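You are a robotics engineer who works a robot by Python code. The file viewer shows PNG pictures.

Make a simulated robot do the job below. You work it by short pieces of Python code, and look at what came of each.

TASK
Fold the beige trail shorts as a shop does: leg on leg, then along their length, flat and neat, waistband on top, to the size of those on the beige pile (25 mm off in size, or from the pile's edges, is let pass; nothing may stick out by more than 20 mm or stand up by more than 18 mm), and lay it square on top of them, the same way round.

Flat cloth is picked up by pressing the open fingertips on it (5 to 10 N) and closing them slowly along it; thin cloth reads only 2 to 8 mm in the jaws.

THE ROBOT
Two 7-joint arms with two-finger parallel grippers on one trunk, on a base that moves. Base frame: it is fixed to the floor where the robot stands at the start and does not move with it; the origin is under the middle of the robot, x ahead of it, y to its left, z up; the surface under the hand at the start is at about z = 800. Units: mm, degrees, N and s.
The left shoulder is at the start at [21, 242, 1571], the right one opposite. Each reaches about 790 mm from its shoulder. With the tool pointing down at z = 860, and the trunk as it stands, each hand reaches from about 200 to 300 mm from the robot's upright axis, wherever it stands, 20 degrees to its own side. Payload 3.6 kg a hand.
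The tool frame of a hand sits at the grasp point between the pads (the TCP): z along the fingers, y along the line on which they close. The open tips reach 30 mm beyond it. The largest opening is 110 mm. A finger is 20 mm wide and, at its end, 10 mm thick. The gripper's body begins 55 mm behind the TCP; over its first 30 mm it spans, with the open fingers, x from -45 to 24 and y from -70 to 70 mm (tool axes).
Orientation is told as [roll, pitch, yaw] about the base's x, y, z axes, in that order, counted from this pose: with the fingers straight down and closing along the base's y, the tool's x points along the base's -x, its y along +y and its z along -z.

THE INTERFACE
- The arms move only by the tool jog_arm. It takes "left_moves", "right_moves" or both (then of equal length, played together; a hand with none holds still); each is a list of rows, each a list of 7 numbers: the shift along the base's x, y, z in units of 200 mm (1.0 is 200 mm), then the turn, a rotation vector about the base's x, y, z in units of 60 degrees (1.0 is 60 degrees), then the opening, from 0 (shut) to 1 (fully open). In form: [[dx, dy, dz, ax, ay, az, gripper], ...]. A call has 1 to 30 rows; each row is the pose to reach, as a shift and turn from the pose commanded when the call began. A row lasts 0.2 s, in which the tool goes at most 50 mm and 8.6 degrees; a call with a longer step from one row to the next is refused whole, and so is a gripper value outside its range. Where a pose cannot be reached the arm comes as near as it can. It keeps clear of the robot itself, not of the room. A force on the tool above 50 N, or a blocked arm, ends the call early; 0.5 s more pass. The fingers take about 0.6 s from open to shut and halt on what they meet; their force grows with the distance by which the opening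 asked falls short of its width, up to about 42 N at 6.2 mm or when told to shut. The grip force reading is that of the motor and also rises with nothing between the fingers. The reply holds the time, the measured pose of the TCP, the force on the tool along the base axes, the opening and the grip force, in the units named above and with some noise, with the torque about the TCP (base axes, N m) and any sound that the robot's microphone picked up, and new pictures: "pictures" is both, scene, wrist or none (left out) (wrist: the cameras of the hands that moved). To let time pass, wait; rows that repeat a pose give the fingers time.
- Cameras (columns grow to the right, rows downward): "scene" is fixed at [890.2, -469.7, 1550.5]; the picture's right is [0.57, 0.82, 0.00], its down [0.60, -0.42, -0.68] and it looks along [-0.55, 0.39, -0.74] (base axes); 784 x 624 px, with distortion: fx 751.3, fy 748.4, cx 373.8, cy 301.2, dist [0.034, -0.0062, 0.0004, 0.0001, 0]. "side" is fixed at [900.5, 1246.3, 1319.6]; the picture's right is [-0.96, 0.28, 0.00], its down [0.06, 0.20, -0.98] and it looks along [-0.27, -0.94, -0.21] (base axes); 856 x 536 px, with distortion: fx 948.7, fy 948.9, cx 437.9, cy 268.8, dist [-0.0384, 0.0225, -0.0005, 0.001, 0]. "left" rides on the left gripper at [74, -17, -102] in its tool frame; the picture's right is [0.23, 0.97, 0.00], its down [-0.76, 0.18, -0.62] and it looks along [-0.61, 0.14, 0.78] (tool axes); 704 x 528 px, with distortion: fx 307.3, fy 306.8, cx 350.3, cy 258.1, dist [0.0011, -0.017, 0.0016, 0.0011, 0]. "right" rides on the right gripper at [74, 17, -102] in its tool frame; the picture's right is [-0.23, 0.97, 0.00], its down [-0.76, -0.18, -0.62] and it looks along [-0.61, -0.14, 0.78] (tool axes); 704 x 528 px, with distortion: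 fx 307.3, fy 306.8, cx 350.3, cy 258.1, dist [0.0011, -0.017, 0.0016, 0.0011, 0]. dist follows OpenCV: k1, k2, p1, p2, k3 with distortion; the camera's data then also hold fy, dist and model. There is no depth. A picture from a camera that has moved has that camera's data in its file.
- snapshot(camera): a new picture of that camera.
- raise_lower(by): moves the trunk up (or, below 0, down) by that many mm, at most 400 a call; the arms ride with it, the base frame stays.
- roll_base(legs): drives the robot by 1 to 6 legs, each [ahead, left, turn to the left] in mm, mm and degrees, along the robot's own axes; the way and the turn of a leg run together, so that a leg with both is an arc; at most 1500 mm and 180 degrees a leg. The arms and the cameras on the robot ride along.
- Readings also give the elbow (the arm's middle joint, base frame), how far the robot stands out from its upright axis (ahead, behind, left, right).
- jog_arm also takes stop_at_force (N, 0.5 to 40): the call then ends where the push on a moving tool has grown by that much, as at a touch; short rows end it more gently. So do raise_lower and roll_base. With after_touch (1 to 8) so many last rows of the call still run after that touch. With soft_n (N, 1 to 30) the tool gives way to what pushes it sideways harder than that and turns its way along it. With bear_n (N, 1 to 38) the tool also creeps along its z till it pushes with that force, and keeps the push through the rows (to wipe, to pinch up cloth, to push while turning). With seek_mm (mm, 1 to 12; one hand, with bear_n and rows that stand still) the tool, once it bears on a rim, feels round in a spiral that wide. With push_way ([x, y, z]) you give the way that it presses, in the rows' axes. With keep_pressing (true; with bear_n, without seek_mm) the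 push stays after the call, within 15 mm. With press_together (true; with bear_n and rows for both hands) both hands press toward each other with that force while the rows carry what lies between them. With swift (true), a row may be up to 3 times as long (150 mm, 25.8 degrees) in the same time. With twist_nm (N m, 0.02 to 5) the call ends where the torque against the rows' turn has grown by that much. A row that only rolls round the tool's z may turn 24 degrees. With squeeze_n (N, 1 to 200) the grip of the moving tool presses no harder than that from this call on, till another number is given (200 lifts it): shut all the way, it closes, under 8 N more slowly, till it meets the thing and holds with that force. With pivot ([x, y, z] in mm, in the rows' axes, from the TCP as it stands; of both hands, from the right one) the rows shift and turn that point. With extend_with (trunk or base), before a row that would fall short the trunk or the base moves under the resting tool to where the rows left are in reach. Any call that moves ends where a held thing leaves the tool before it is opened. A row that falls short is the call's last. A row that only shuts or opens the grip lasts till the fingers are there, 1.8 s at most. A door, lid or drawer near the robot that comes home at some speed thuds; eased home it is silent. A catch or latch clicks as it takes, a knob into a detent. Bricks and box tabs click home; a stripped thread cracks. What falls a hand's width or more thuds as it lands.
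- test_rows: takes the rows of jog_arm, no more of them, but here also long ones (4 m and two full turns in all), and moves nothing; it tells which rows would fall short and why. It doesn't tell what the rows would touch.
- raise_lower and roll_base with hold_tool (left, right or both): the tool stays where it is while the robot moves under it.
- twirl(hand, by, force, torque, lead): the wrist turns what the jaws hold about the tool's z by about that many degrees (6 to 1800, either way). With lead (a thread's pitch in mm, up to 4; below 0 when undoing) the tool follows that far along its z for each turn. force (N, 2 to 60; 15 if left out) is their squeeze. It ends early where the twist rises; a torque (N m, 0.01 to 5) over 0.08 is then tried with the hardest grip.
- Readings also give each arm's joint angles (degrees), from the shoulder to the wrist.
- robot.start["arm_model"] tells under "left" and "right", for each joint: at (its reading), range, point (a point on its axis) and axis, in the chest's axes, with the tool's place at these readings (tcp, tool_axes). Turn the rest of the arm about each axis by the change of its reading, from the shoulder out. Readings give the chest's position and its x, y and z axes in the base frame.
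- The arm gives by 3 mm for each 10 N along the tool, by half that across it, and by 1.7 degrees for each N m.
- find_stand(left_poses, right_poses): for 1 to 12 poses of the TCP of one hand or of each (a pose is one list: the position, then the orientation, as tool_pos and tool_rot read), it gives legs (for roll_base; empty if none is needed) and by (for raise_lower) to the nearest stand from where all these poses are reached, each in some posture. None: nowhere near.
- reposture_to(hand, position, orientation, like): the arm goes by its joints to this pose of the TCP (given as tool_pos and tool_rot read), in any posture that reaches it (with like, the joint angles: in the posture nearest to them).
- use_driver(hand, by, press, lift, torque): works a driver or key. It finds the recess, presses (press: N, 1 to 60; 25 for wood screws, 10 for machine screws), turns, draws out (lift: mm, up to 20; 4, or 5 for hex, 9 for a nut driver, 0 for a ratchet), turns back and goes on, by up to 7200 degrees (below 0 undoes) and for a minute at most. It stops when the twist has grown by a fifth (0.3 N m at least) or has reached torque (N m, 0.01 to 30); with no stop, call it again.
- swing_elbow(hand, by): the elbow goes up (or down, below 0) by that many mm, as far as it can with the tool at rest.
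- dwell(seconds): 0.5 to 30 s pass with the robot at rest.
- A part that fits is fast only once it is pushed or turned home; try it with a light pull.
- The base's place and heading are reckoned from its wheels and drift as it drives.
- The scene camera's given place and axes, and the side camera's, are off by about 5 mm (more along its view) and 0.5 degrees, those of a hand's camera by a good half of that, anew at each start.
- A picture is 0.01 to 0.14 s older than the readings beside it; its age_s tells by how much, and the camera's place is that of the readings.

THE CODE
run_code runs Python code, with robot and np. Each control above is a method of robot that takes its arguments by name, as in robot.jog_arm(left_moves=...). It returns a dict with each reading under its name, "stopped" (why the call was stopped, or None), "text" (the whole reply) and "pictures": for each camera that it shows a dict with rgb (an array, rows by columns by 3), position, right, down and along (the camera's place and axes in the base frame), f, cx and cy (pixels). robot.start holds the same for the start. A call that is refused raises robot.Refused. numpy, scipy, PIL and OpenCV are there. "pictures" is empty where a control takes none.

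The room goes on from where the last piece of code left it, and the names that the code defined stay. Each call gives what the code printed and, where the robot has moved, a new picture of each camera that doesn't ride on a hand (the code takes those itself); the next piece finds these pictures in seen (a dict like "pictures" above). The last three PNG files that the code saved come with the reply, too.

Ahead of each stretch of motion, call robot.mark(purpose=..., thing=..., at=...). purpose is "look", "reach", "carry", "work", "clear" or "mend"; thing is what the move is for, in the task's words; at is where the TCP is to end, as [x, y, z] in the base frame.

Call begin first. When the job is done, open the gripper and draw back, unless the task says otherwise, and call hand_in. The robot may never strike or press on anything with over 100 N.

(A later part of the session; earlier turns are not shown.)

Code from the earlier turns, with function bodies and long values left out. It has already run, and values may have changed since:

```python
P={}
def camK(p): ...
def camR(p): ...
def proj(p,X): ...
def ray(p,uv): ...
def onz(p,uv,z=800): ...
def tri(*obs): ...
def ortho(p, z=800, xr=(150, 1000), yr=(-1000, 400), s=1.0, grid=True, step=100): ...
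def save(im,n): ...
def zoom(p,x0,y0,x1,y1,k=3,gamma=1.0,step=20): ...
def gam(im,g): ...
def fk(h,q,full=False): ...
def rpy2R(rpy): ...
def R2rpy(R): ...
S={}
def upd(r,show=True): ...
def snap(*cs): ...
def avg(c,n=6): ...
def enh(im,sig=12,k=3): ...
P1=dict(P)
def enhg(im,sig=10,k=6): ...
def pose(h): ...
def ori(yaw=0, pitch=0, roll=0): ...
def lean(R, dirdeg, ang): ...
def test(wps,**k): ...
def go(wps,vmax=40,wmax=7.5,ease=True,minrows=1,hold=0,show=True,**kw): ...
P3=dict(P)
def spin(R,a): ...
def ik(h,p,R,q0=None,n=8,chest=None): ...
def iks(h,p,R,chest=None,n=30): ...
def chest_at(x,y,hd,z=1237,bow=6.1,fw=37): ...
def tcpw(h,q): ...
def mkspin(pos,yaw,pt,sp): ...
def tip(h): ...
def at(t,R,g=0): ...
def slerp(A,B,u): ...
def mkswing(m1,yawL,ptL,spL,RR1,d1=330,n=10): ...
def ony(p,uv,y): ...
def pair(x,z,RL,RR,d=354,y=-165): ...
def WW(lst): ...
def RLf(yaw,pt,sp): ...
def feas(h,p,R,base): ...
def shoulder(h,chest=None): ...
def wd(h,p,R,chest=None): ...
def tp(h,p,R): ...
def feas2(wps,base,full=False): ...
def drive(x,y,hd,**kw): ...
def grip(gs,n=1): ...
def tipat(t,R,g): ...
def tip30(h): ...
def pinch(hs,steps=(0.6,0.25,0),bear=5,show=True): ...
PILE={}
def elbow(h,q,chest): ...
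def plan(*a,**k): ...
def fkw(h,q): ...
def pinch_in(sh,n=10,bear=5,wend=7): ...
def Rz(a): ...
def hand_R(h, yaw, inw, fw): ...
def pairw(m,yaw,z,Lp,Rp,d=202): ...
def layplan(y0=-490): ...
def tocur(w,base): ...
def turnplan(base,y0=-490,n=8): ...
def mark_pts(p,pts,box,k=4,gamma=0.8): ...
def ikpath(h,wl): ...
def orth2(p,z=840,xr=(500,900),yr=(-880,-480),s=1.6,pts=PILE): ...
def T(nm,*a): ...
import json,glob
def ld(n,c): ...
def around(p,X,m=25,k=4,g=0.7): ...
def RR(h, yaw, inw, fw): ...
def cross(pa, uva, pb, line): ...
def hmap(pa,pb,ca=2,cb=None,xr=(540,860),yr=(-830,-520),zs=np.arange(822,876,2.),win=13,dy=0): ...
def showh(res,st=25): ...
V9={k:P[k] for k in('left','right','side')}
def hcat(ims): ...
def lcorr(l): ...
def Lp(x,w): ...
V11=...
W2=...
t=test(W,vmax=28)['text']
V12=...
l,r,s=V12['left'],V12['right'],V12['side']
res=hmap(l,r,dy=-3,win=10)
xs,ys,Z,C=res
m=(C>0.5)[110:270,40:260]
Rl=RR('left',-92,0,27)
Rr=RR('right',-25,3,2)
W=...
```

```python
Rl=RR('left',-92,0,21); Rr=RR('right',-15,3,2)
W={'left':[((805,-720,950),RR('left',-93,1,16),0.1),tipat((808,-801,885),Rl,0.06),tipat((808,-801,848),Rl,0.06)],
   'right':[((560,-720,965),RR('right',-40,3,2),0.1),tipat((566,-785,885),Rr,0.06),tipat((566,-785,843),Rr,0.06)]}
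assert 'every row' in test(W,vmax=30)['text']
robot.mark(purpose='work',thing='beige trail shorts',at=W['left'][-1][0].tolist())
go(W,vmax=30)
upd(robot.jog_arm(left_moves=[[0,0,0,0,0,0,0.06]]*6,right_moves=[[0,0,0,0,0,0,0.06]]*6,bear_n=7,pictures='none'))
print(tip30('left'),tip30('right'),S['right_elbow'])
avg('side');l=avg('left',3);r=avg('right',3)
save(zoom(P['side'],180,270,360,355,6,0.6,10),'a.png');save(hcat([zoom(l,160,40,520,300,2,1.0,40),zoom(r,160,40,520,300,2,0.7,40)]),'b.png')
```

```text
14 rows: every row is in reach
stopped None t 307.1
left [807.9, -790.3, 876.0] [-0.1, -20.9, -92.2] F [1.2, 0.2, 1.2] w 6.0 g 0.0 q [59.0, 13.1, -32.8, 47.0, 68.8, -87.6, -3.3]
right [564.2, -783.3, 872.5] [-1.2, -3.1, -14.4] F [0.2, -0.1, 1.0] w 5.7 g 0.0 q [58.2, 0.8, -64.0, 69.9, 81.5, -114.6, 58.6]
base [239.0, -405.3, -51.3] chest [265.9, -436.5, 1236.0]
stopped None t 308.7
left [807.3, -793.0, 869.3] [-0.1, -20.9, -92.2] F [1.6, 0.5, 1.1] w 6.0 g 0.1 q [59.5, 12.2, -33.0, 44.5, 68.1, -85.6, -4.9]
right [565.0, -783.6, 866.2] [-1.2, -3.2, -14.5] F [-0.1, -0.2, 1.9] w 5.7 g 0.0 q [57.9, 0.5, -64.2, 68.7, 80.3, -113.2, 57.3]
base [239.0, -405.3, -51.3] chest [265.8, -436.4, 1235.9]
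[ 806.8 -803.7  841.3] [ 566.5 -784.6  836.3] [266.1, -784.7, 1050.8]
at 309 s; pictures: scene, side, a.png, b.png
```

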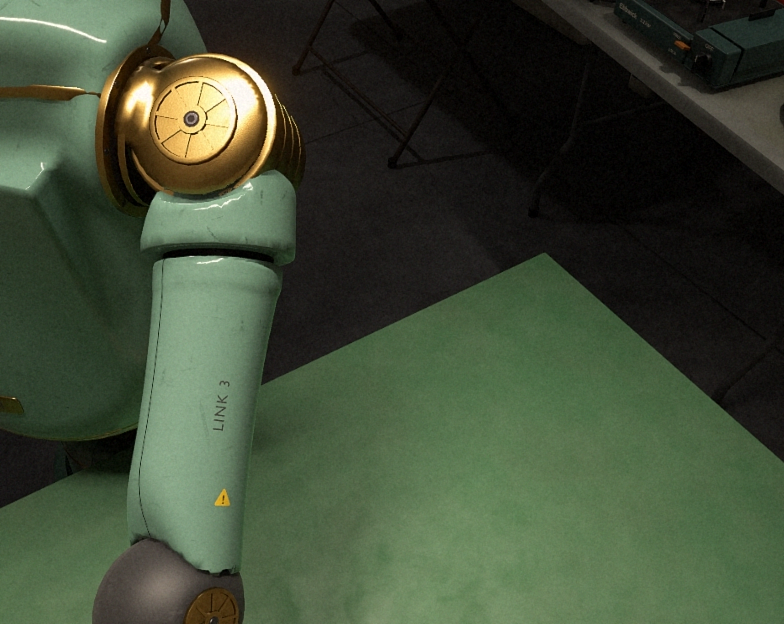

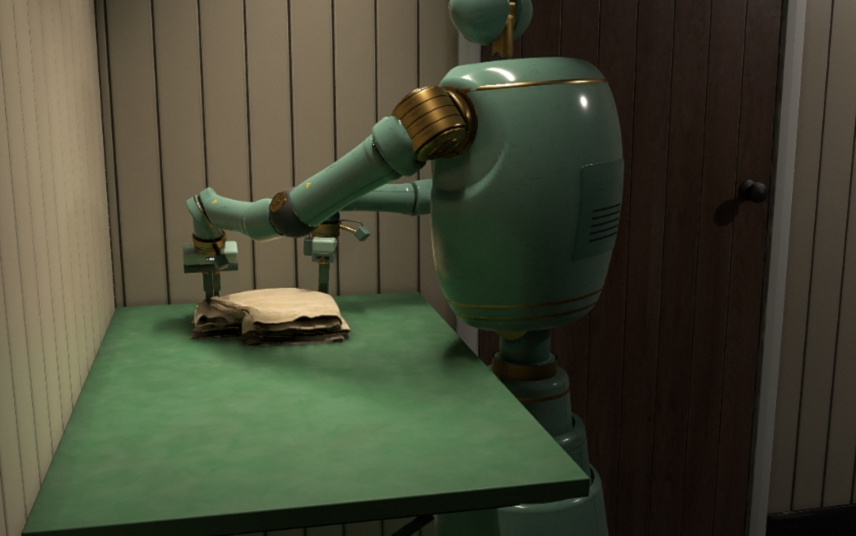

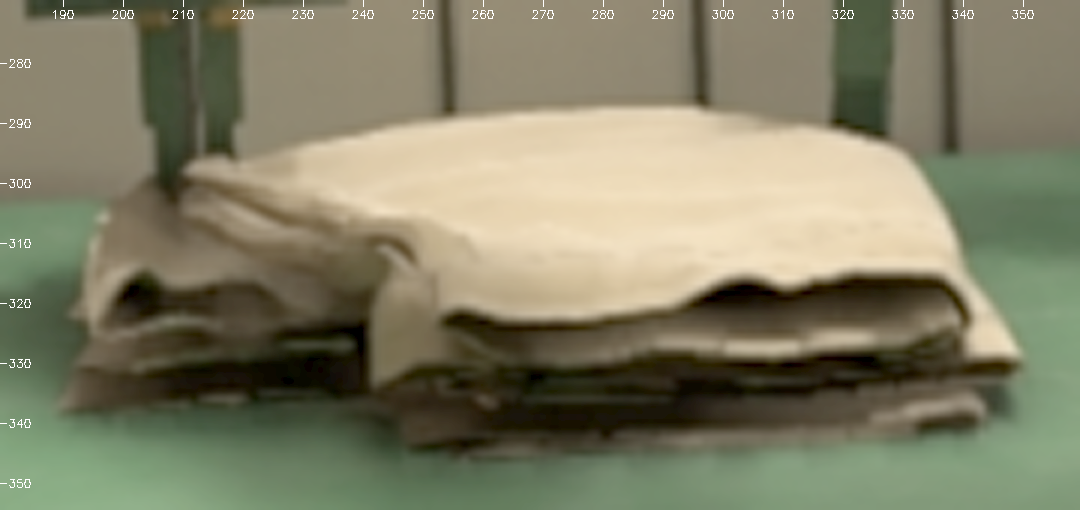

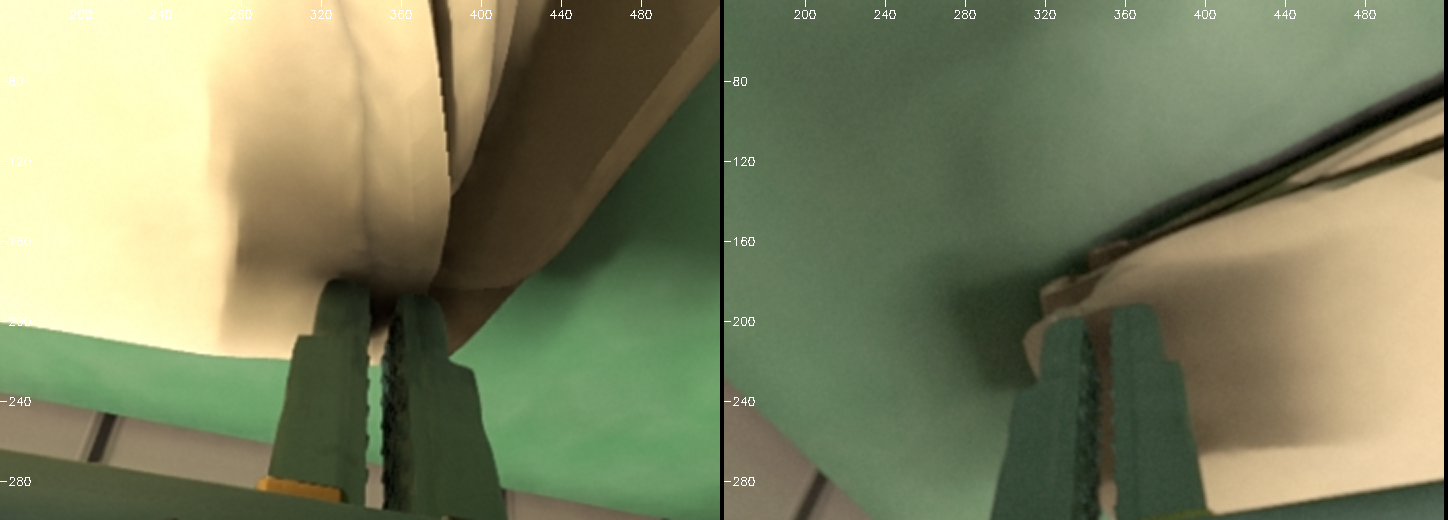

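```python
pl,Rl_=pose('left');pr,Rr_=pose('right')
go({'left':[(pl+[0,0,-8],Rl_,0.06)],'right':[(pr+[0,0,-6],Rr_,0.06)]},vmax=3,ease=False,stop_at_force=7)
pl,Rl_=pose('left');pr,Rr_=pose('right')
W={'left':[(pl+[0,0,50],Rl_,0.1),((800,-690,1010),RR('left',-95,3,12),0.7)],
   'right':[(pr+[0,0,45],Rr_,0.1),((568,-742,950),ori(0,12,0),0.2)]}
assert 'every row' in test(W,vmax=25)['text']
robot.mark(purpose='clear',thing='beige trail shorts',at=[800,-690,1010])
go(W,vmax=25)
avg('side');l=avg('left',5);r=avg('right',5); V13={k:P[k] for k in('left','right','side')}
save(np.vstack([zoom(V12['side'],180,270,360,355,6,0.6,10),zoom(P['side'],180,270,360,355,6,0.6,10)]),'c.png')
save(np.vstack([ortho(V9['right'],828,(530,720),(-870,-490),3,step=25),ortho(r,828,(530,720),(-870,-490),3,step=25)]),'a.png')
save(orth2(l,840,s=2.4),'b.png')
```

```text
stopped None t 309.7
left [807.7, -792.3, 862.1] [-0.2, -21.0, -92.2] F [1.3, 0.2, 2.7] w 6.0 g 0.0 q [59.4, 11.9, -33.1, 42.9, 67.6, -84.0, -6.4]
right [565.2, -783.5, 860.3] [-1.3, -3.2, -14.5] F [0.1, 0.1, 2.9] w 5.7 g 0.0 q [57.5, 0.3, -64.4, 67.9, 79.3, -112.0, 56.4]
base [239.0, -405.3, -51.3] chest [265.7, -436.1, 1236.0]
9 rows: every row is in reach
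stopped None t 311.9
left [800.4, -690.4, 1009.2] [-2.1, -12.0, -94.7] F [1.3, 0.2, 0.4] w 76.8 g 0.1 q [58.9, 29.4, -31.2, 81.5, 103.6, -133.7, 32.6]
right [567.4, -742.7, 949.4] [0.0, -12.3, 0.0] F [0.0, -0.2, 0.6] w 21.6 g 0.1 q [59.8, 4.3, -62.3, 89.0, 88.0, -119.9, 57.5]
base [239.0, -405.3, -51.3] chest [265.9, -436.6, 1235.9]
at 312 s; pictures: scene, side, c.png, a.png, b.png
```

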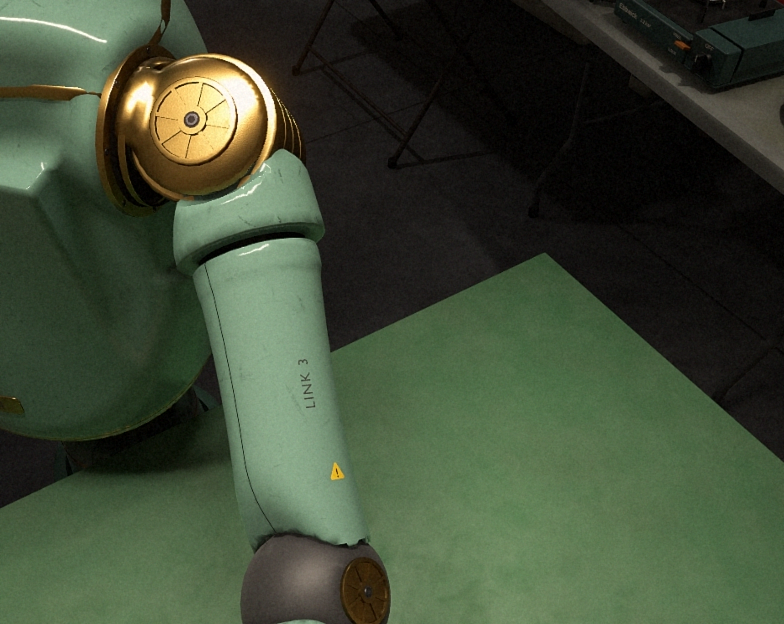

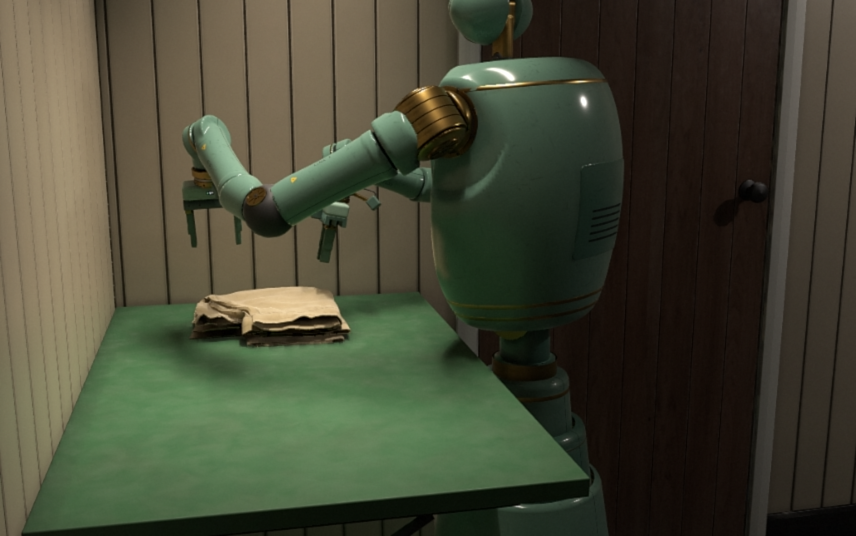

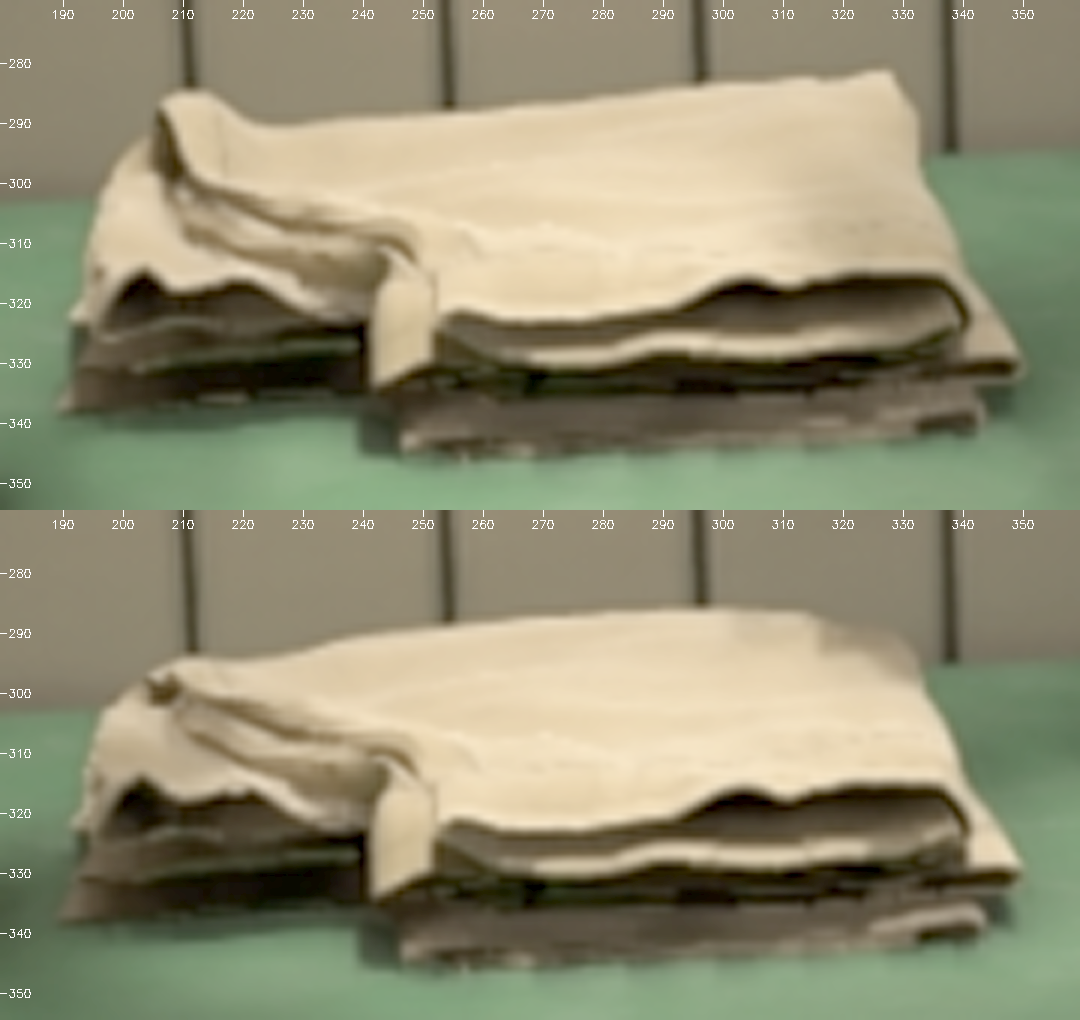

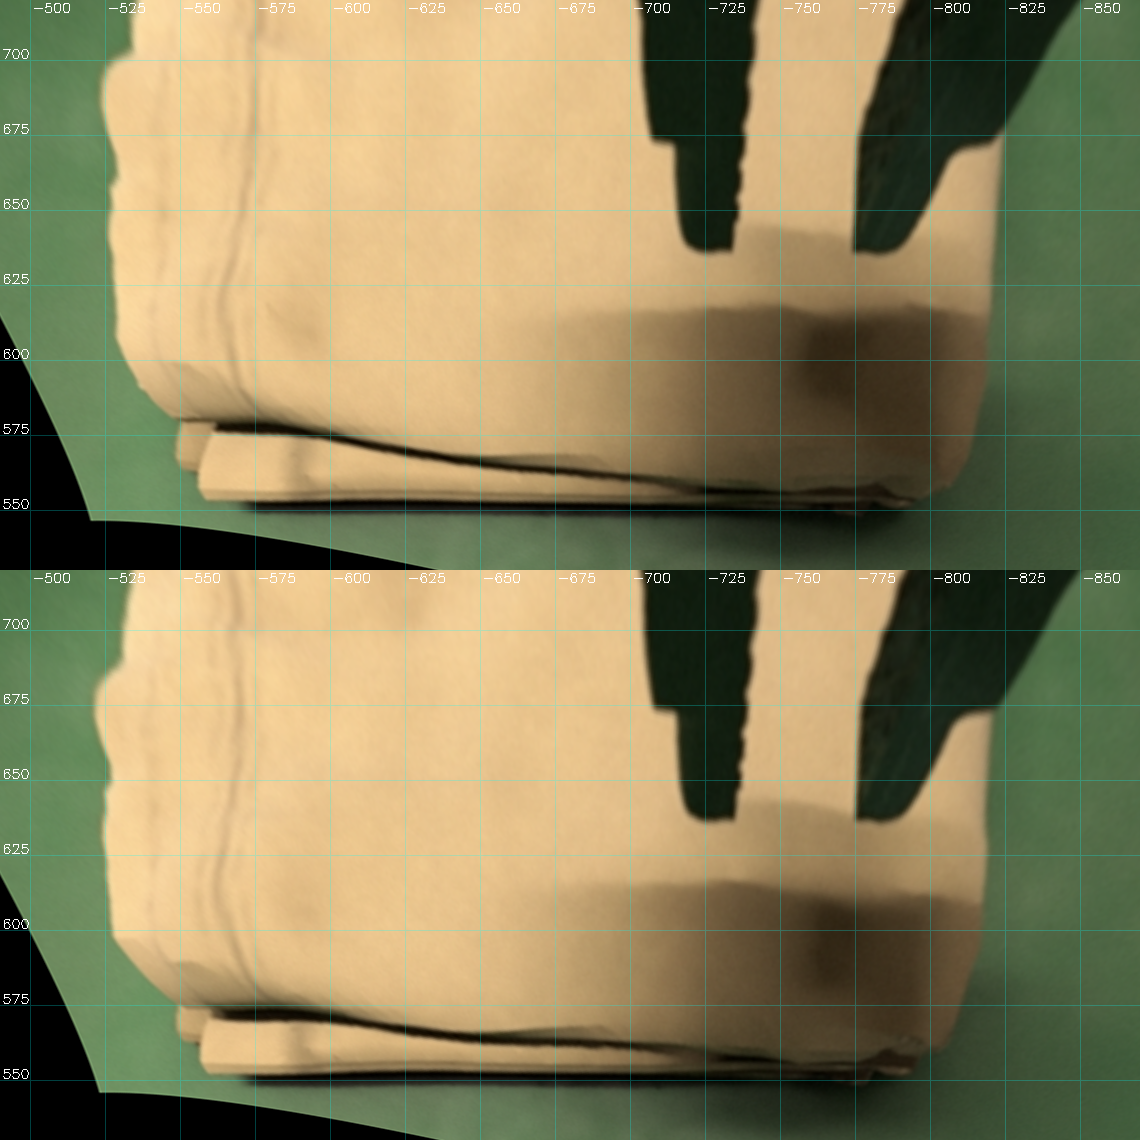

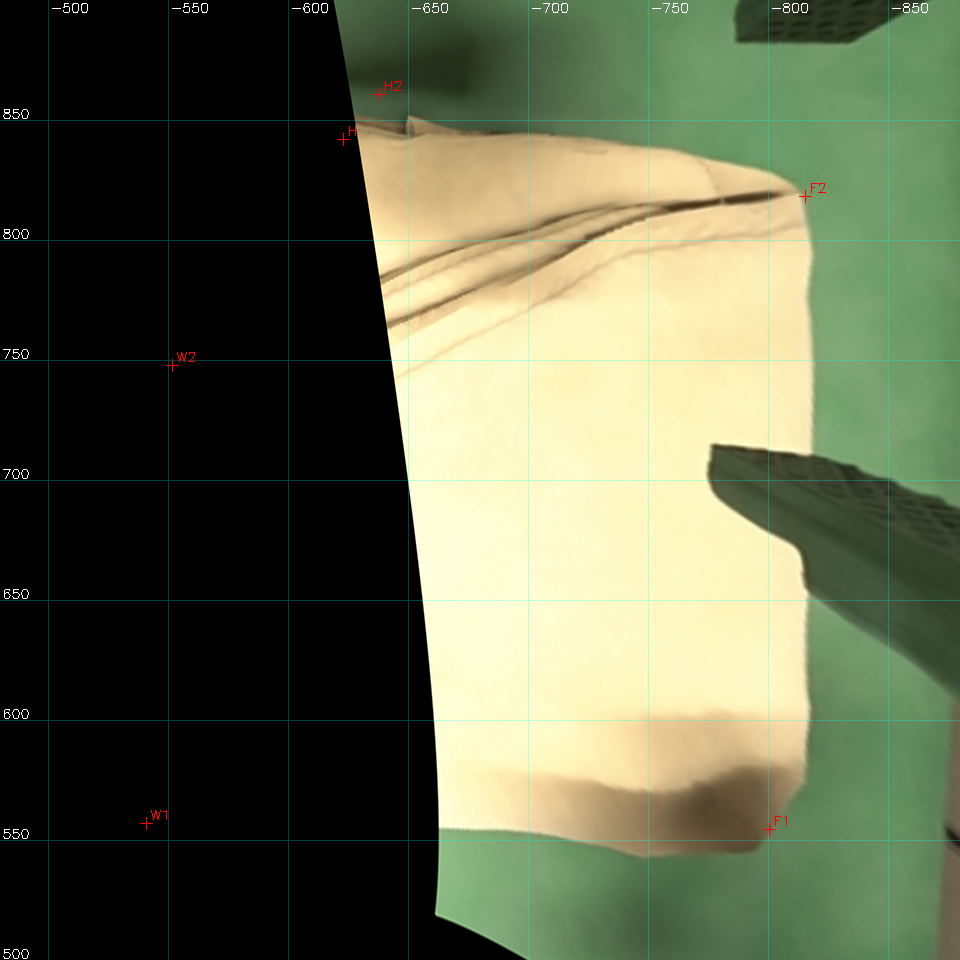

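```python
fr=[]
for f in sorted(glob.glob('pics/*_right.json'),key=lambda f:int(f[5:].split('_')[0])):
    n=f[5:].split('_')[0]; j=json.load(open(f))
    if int(n)>700 and j['position'][2]<960 and j['position'][1]>-500: fr.append((n,np.round(j['position']).tolist()))
print(fr)
rf=ld(fr[-1][0],'right')
def orth3(p,z): return ortho(p,z,(540,790),(-600,-510),4,step=10)
save(hcat([orth3(rf,803),orth3(rf,813),orth3(V12['right'],803),orth3(V12['right'],826)]),'a.png')
```

```text
[('782', [597.0, -460.0, 950.0]), ('783', [597.0, -460.0, 950.0]), ('784', [597.0, -460.0, 950.0]), ('791', [599.0, -454.0, 948.0]), ('792', [599.0, -454.0, 948.0]), ('793', [599.0, -454.0, 948.0]), ('800', [613.0, -453.0, 944.0]), ('801', [613.0, -453.0, 944.0]), ('802', [613.0, -453.0, 944.0]), ('1036', [577.0, -465.0, 956.0]), ('1037', [577.0, -465.0, 956.0]), ('1038', [577.0, -465.0, 956.0])]
at 312 s; pictures: a.png
```

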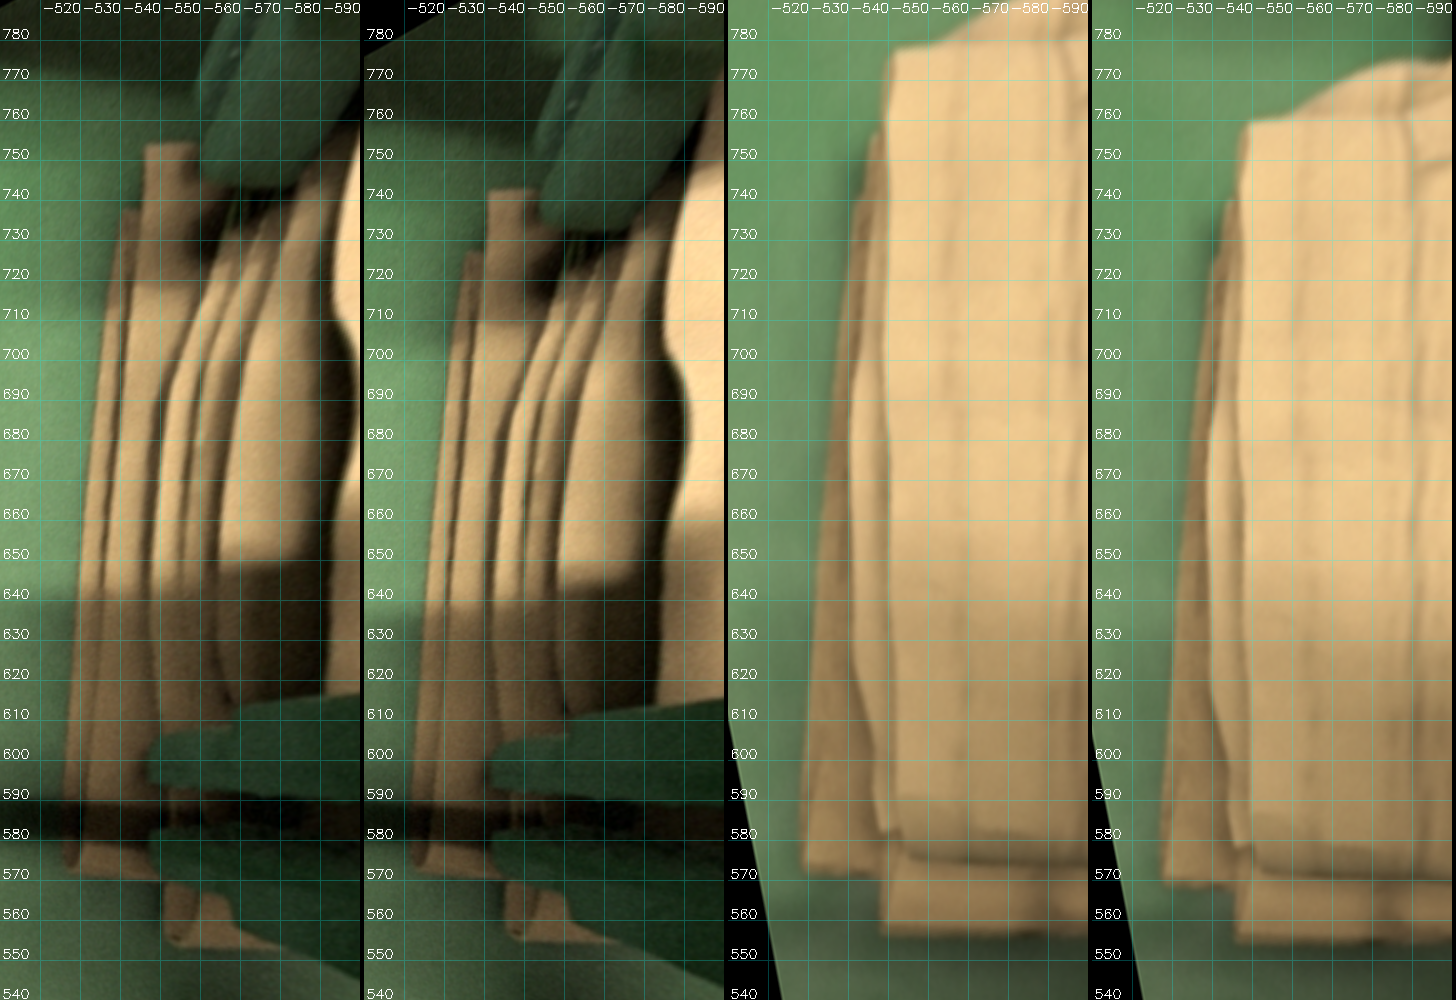

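```python
a=ortho(P1['right'],817,(530,880),(-840,-500),3,step=25); b=ortho(P3['right'],817,(530,880),(-840,-500),3,step=25)
save(a,'a.png'); save(b,'b.png')
for n in('394','406'):
    p_=ld(n,'left'); print(n,{k:proj(p_,v).round() for k,v in PILE.items()})
for n,c in(('560','left'),('561','right')):
    p_=ld(n,c); print(n,{k:proj(p_,v).round() for k,v in PILE.items()})
save(hcat([ortho(ld('560','left'),818,(530,880),(-840,-500),2,step=25),ortho(ld('561','right'),818,(530,880),(-840,-500),2,step=25)]),'c.png')
```

```text
394 {'W1': array([342., 553.]), 'W2': array([415., 382.]), 'F1': array([574., 562.]), 'F2': array([718., 357.]), 'H': array([543., 288.]), 'H2': array([567., 268.])}
406 {'W1': array([349., 622.]), 'W2': array([440., 438.]), 'F1': array([604., 610.]), 'F2': array([-10000., -10000.]), 'H': array([601., 323.]), 'H2': array([630., 297.])}
560 {'W1': array([-10000., -10000.]), 'W2': array([ 402., -135.]), 'F1': array([187., 168.]), 'F2': array([403., 241.]), 'H': array([518.,  57.]), 'H2': array([533.,  85.])}
561 {'W1': array([221., -59.]), 'W2': array([ 522., -115.]), 'F1': array([338., 261.]), 'F2': array([555., 194.]), 'H': array([621., -19.]), 'H2': array([631.,  -3.])}
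at 312 s; pictures: a.png, b.png, c.png
```

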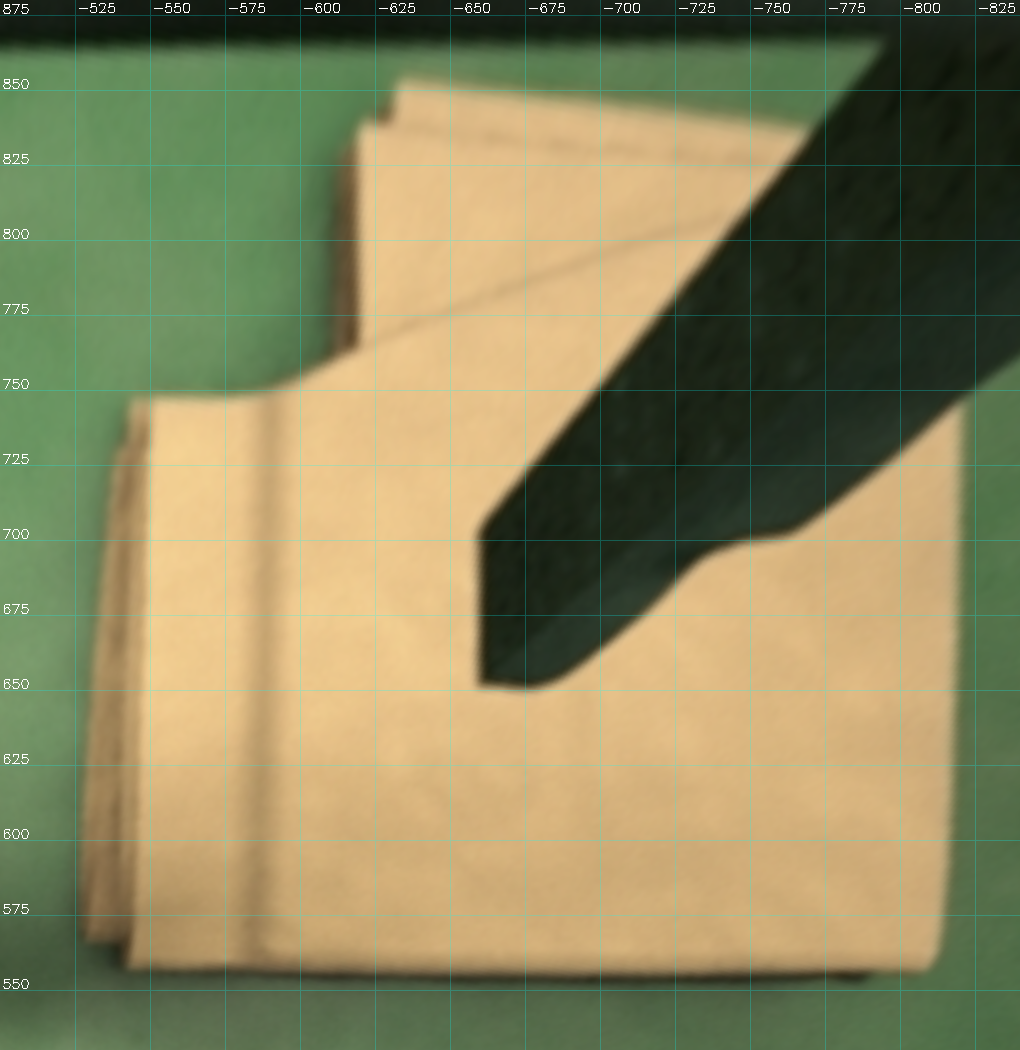

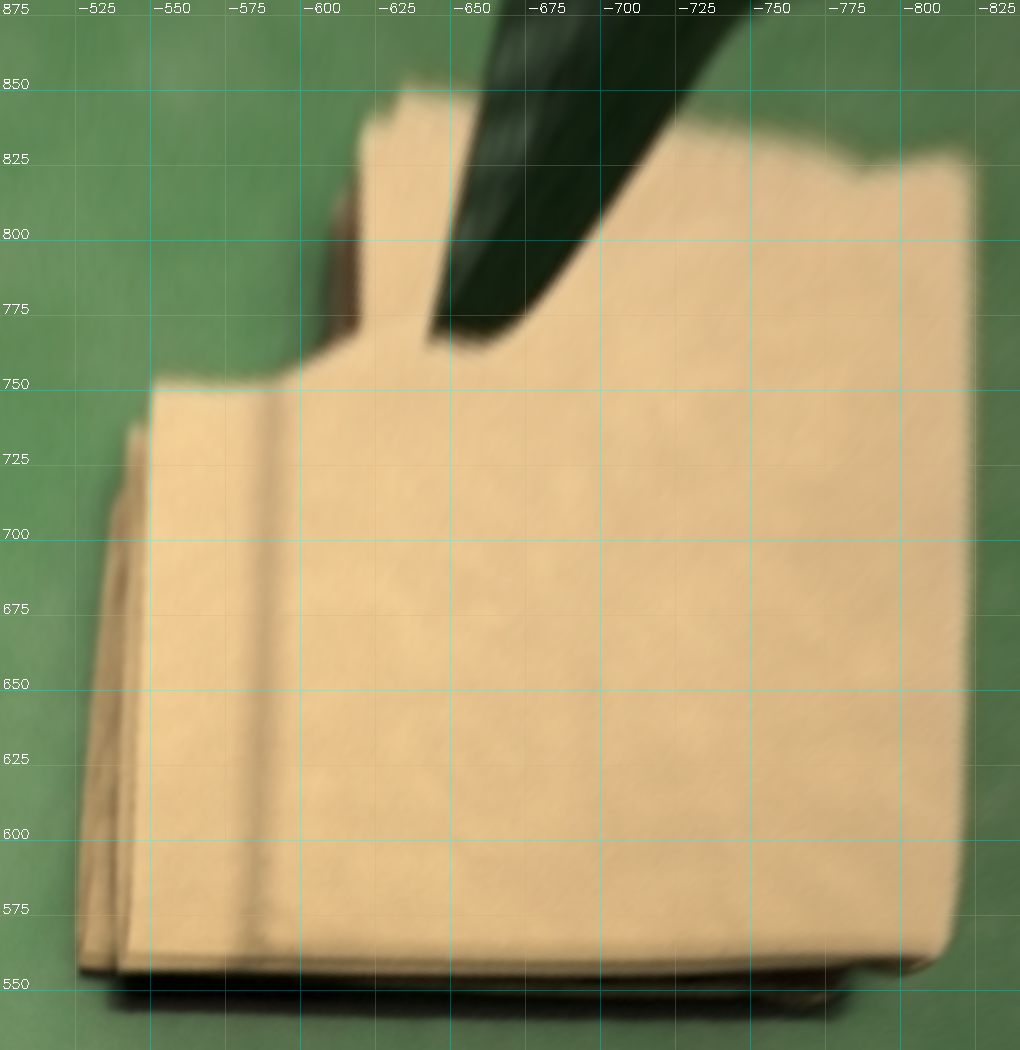

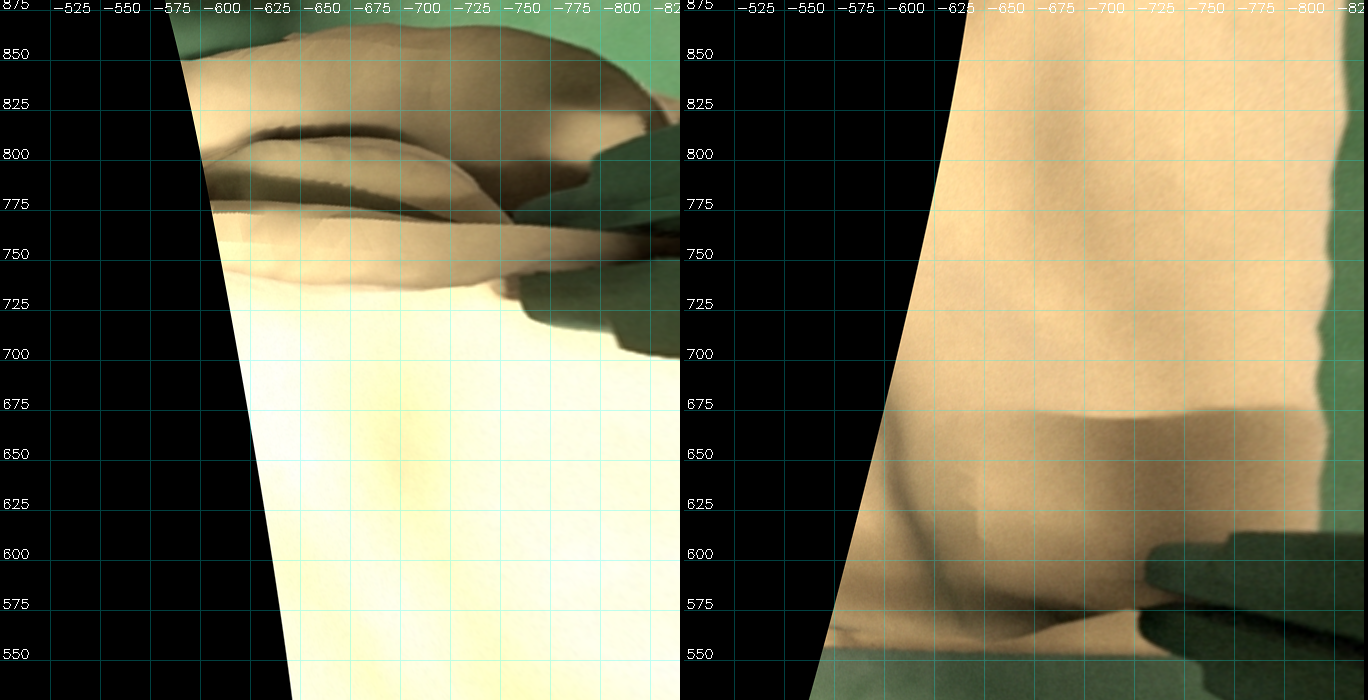

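```python
avg('left',14);avg('right',14);avg('side',10); V13={k:P[k] for k in('left','right','side')}
def best(pa,pb,sl,**k):
    o=[(hmap(pa,pb,dy=dy,win=9,zs=np.arange(828,872,1.5),**k),dy) for dy in(-6,-4.5,-3,-1.5,0,1.5,3)]
    o.sort(key=lambda a:-a[0][3][sl].mean()); print([(d,round(float(a[3][sl].mean()),2)) for a,d in o]); return o[0][0]
r12=best(V12['left'],V12['right'],np.s_[120:280,50:130]); showh(r12)
r13=best(V13['left'],V13['right'],np.s_[130:280,150:280]); showh(r13)
```

```text
[(-4.5, 0.6), (-3, 0.58), (-1.5, 0.51), (-6, 0.46), (0, 0.37), (1.5, 0.28), (3, 0.25)]
x\y     -535    -560    -585    -610    -635    -660    -685    -710    -735    -760    -785    -810
 850     -       -       -    841/33  840/60  871/35  837/62  838/57  838/56  838/30  861/43  832/30
 830     -    870/25     -    847/63  841/61  838/38  838/68  840/66  840/55  837/47     -    865/25
 810  870/43     -    828/65  846/84  844/70  843/45  840/58  838/65  852/55  835/55     -       -  
 790  871/50  855/48  841/78  847/74  847/63  832/41  837/71  837/69  835/50  852/26     -       -  
 770  865/34  850/34  843/58  837/68  834/69  834/71  856/41  852/36  840/33  840/26     -       -  
 750     -       -    846/26  838/64  856/75  856/73  831/31  847/25     -    843/28  853/28     -  
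 730  837/69  849/67  856/71  859/79  856/28  832/25     -       -    853/37     -    855/52     -  
 710  832/70  852/82  856/93  855/63     -       -       -       -    868/27     -       -       -  
 690  829/66  852/79  855/87  856/61  861/48     -       -       -       -    870/28  871/27     -  
 670  832/89  853/85  853/89  850/62  849/52  831/25     -       -       -       -    831/29     -  
 650  840/75  855/93  853/93  852/77  844/29     -       -       -       -       -    859/38  849/30
 630  840/55  855/85  855/88  855/63     -    837/47  849/29  856/34     -    828/30  858/29  846/62
 610  834/71  855/85  858/81  841/51  853/41  853/59  855/55  856/34  829/34     -       -    840/51
 590  835/63  855/69  858/56     -    853/60  853/66  858/28  861/35  868/34     -       -    834/39
 570  846/39  853/56  852/63  849/48     -       -    844/27  843/58     -    867/32  831/32     -  
 550     -    831/43  834/71  835/85  835/84  837/80  838/77  843/69  850/49  861/60  841/38     -  
[(-4.5, 0.35), (-3, 0.35), (-6, 0.35), (-1.5, 0.34), (3, 0.33), (0, 0.32), (1.5, 0.32)]
x\y     -535    -560    -585    -610    -635    -660    -685    -710    -735    -760    -785    -810
 850     -       -       -       -    871/26  868/34     -    832/36     -       -       -       -  
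 830     -       -       -       -       -    828/35     -    871/33     -    855/32  855/34     -  
 810     -       -       -       -       -    831/34     -       -    850/25  831/48  828/54     -  
 790     -       -       -       -       -    843/34     -       -       -    840/40  838/61     -  
 770     -       -       -       -    870/28  844/37  850/28  850/39     -    850/49     -    853/36
 750     -       -       -       -    834/27  855/26  850/31  859/34  865/27  864/58  864/45  861/39
 730     -       -       -       -    835/36  832/27  847/29  871/33     -       -    867/27     -  
 710     -       -       -       -       -       -       -       -    850/44     -    831/44     -  
 690     -       -       -       -       -       -       -       -    831/29     -       -       -  
 670     -       -       -       -    871/34     -    852/32     -    871/35     -       -       -  
 650     -       -       -       -       -    871/41  850/41  846/33  871/29  846/35  846/31     -  
 630     -       -       -       -       -    834/39  852/44     -    847/28     -       -    856/62
 610     -       -       -       -       -       -    855/49  829/47  843/59  840/77  840/81  856/60
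 590     -       -       -       -       -    871/40  858/64  859/71  862/79  858/51  855/80  865/38
 570     -       -       -       -       -       -    844/43  861/41  864/25  858/52  856/56  864/42
 550     -       -       -       -       -       -    835/59  837/45  846/53  868/38     -    871/28
at 312 s; pictures: none, as the robot has not moved
```

```python
RA_l=ori(-160); RA_r=ori(-5,3,0); RB_l=ori(-175); RB_r=ori(-5,5,0)
A_l=np.array([782,-672,0.]);A_r=np.array([566,-712,0.]);B_l=np.array([748,-582,0.]);B_r=np.array([574,-596,0.])
WA={'left':[((790,-680,950),ori(-135,4,0),0.6),tipat(A_l+[0,0,875],RA_l,0.55),tipat(A_l+[0,0,848],RA_l,0.55)],
    'right':[((564,-725,925),ori(-3,7,0),0.45),tipat(A_r+[0,0,875],RA_r,0.55),tipat(A_r+[0,0,843],RA_r,0.55)]}
PA={'left':[tipat(A_l+[0,0,832],RA_l,0.55)],'right':[tipat(A_r+[0,0,827],RA_r,0.55)]}
WB={'left':[tipat(A_l+[0,0,868],RA_l,0.55),tipat((A_l+B_l)/2+[0,0,880],ori(-168),0.4),tipat(B_l+[0,0,870],RB_l,0.25),tipat(B_l+[0,0,843],RB_l,0.25)],
    'right':[tipat(A_r+[0,0,868],RA_r,0.55),tipat((A_r+B_r)/2+[0,0,880],RB_r,0.5),tipat(B_r+[0,0,870],RB_r,0.5),tipat(B_r+[0,0,839],RB_r,0.5)]}
PB={'left':[tipat(B_l+[0,0,827],RB_l,0.25)],'right':[tipat(B_r+[0,0,823],RB_r,0.5)]}
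t=test({h:WA[h]+PA[h]+WB[h]+PB[h] for h in WA},vmax=25)['text']
if 'every row' in t:
    robot.mark(purpose='work',thing='beige trail shorts',at=PA['left'][0][0].tolist())
    go(WA,vmax=30,show=False); go(PA,vmax=5,ease=False,stop_at_force=6); print(tip30('left'),tip30('right'))
    robot.mark(purpose='work',thing='beige trail shorts',at=PB['left'][0][0].tolist())
    go({h:v[:3] for h,v in WB.items()},vmax=25,show=False)
    avg('side');l=avg('left',3);r=avg('right',3)
    save(np.vstack([zoom(V13['side'],180,270,360,355,6,0.6,10),zoom(P['side'],180,270,360,355,6,0.6,10)]),'c.png')
    save(hcat([zoom(l,100,0,704,300,1,1.0,40),zoom(r,0,0,604,300,1,0.8,40)]),'b.png')
```

```text
25 rows: every row is in reach
stopped None t 316.3
left [781.3, -671.7, 863.3] [0.1, -0.1, -159.8] F [1.1, 0.5, 3.9] w 60.9 g 0.3 q [47.2, 22.1, -32.7, 72.1, 80.0, -123.4, -44.1]
right [564.4, -711.3, 857.8] [0.1, -3.0, -5.0] F [-0.1, 0.4, 3.2] w 60.3 g 0.0 q [54.9, -2.2, -69.2, 74.5, 81.0, -114.1, 57.6]
base [239.0, -405.3, -51.3] chest [265.2, -435.9, 1237.2]
[ 781.3 -671.8  833.3] [ 566.  -711.4  827.8]
at 318 s; pictures: scene, side, c.png, b.png
```

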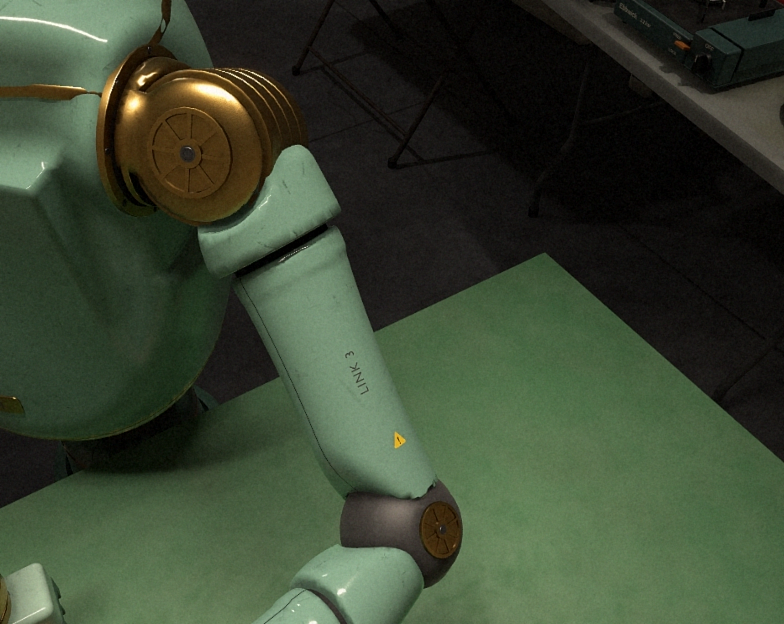

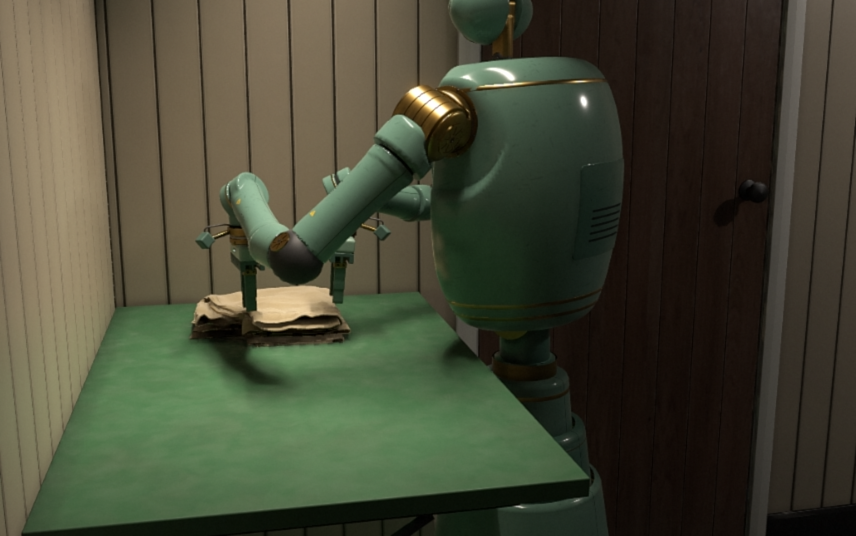

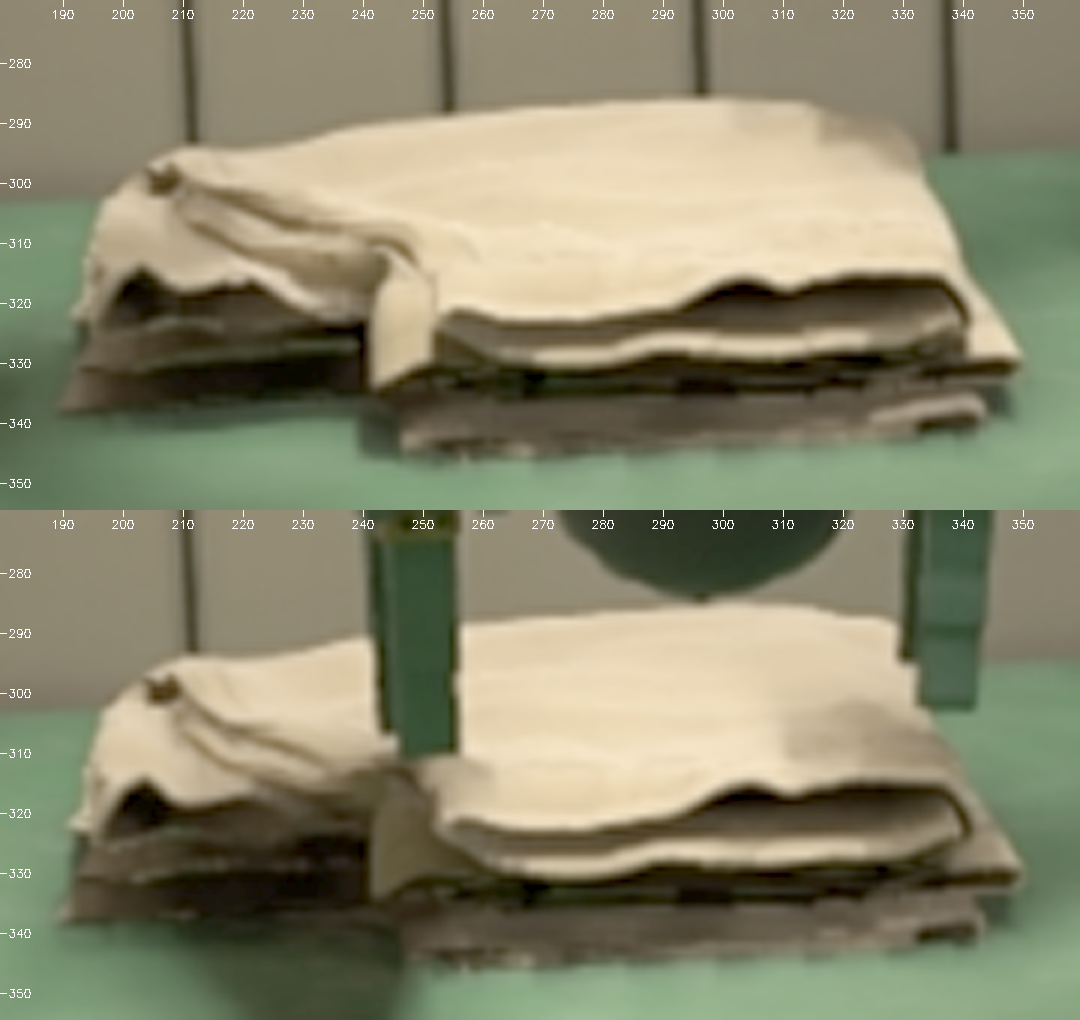

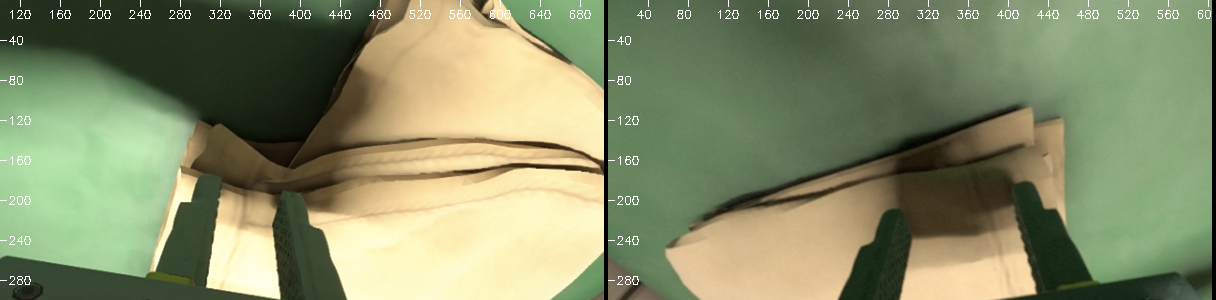

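```python
go({h:v[3:] for h,v in WB.items()},vmax=20,show=False); go(PB,vmax=5,ease=False,stop_at_force=6); print(tip30('left'),tip30('right'))
W={'left':[tipat(B_l+[0,0,872],RB_l,0.25),((780,-578,975),ori(-135,3,0),0.6),((795,-572,1025),RR('left',-100,4,7),0.9)],
   'right':[tipat(B_r+[0,0,872],RB_r,0.5),((556,-596,975),ori(-38,4,0),0.7),((550,-595,1025),RR('right',-62,4,3),0.9)]}
assert 'every row' in test(W,vmax=30)['text']
robot.mark(purpose='clear',thing='beige trail shorts',at=[795,-572,1025])
go(W,vmax=30)
avg('side',10);l=avg('left',14);r=avg('right',14); V14={k:P[k] for k in('left','right','side')}
save(np.vstack([zoom(V13['side'],180,270,360,355,6,0.6,10),zoom(P['side'],180,270,360,355,6,0.6,10)]),'a.png')
save(hcat([zoom(l,20,0,460,300,2,1.4,40),zoom(r,320,0,660,300,2,0.9,40)]),'b.png')
save(np.hstack([orth2(l,835),orth2(r,830)]),'c.png')
r14=best(l,r,np.s_[120:280,50:130]); showh(r14)
```

```text
stopped stopped in row 4 (left hand): the force on the tool changed by as much as was asked; the commanded pose now lies on the row's line, as far along as the tool got t 320.8
left [748.2, -582.3, 862.8] [0.1, 0.1, -175.1] F [0.5, 0.9, 2.4] w 27.9 g 0.0 q [30.9, 33.2, -27.1, 98.2, 89.0, -131.8, -47.6]
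right [571.2, -595.2, 858.1] [0.0, -5.1, -5.1] F [0.0, -0.1, 1.8] w 54.6 g 0.0 q [51.2, -10.9, -77.2, 78.8, 77.5, -115.5, 72.6]
base [239.0, -405.3, -51.3] chest [265.5, -436.2, 1236.4]
[ 748.3 -582.3  832.8] [ 573.9 -595.4  828.2]
16 rows: every row is in reach
stopped None t 324.6
left [794.8, -571.8, 1025.0] [-3.2, -7.3, -100.0] F [0.7, 0.8, 0.1] w 99.0 g 0.1 q [56.5, 54.2, -39.4, 101.8, 122.7, -130.0, 33.7]
right [550.9, -595.3, 1024.9] [1.9, -4.3, -61.8] F [0.0, 0.0, 0.4] w 99.6 g 0.1 q [80.5, -9.2, -80.3, 94.9, 116.8, -129.1, 156.9]
base [239.0, -405.3, -51.3] chest [266.1, -436.3, 1235.9]
[(-4.5, 0.55), (-3, 0.49), (-6, 0.48), (-1.5, 0.43), (0, 0.33), (1.5, 0.29), (3, 0.28)]
x\y     -535    -560    -585    -610    -635    -660    -685    -710    -735    -760    -785    -810
 850  828/66     -       -    843/28  840/57  840/44     -       -       -       -       -    850/29
 830  835/26  865/39     -    847/63  841/69  841/35     -       -    870/26  843/25     -    859/42
 810  864/38  841/51  835/65  843/86  843/77     -       -       -       -       -    840/28  861/48
 790     -    847/46  838/76  840/80  841/60     -       -    831/25     -       -       -       -  
 770  835/37  850/44  835/65  828/52     -       -       -       -       -       -       -       -  
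 750     -    853/31     -    828/63     -       -    853/51  853/28  846/40     -       -    828/37
 730  828/72  841/61  847/77  849/75     -    849/37  835/31     -    847/47  849/29     -    828/26
 710  828/84  847/80  849/91  847/25  867/26  832/42     -    853/54  849/59     -       -       -  
 690  828/89  849/81  850/89     -       -    832/53     -    853/39  828/38     -       -       -  
 670  828/95  850/87  852/87     -       -       -       -    852/34     -    870/25  871/42  861/33
 650  828/87  850/92  850/94  850/83     -    864/29     -       -       -    853/33     -       -  
 630  831/68  849/81  850/87  850/84  849/60     -    835/28     -    838/32  871/34  868/70     -  
 610  828/73  847/83  850/78  850/54  849/77     -    867/28     -    852/27  858/35  861/62  850/72
 590  829/65  844/68  847/58  840/35  846/56     -       -       -       -    858/27  829/36  849/60
 570  867/39  838/30  841/51  840/28  834/45  835/64  840/44     -    862/28     -       -       -  
 550  828/46  828/35  829/71  829/71  832/65  834/78  838/55     -    853/26     -    846/28     -
at 325 s; pictures: scene, side, a.png, b.png, c.png
```

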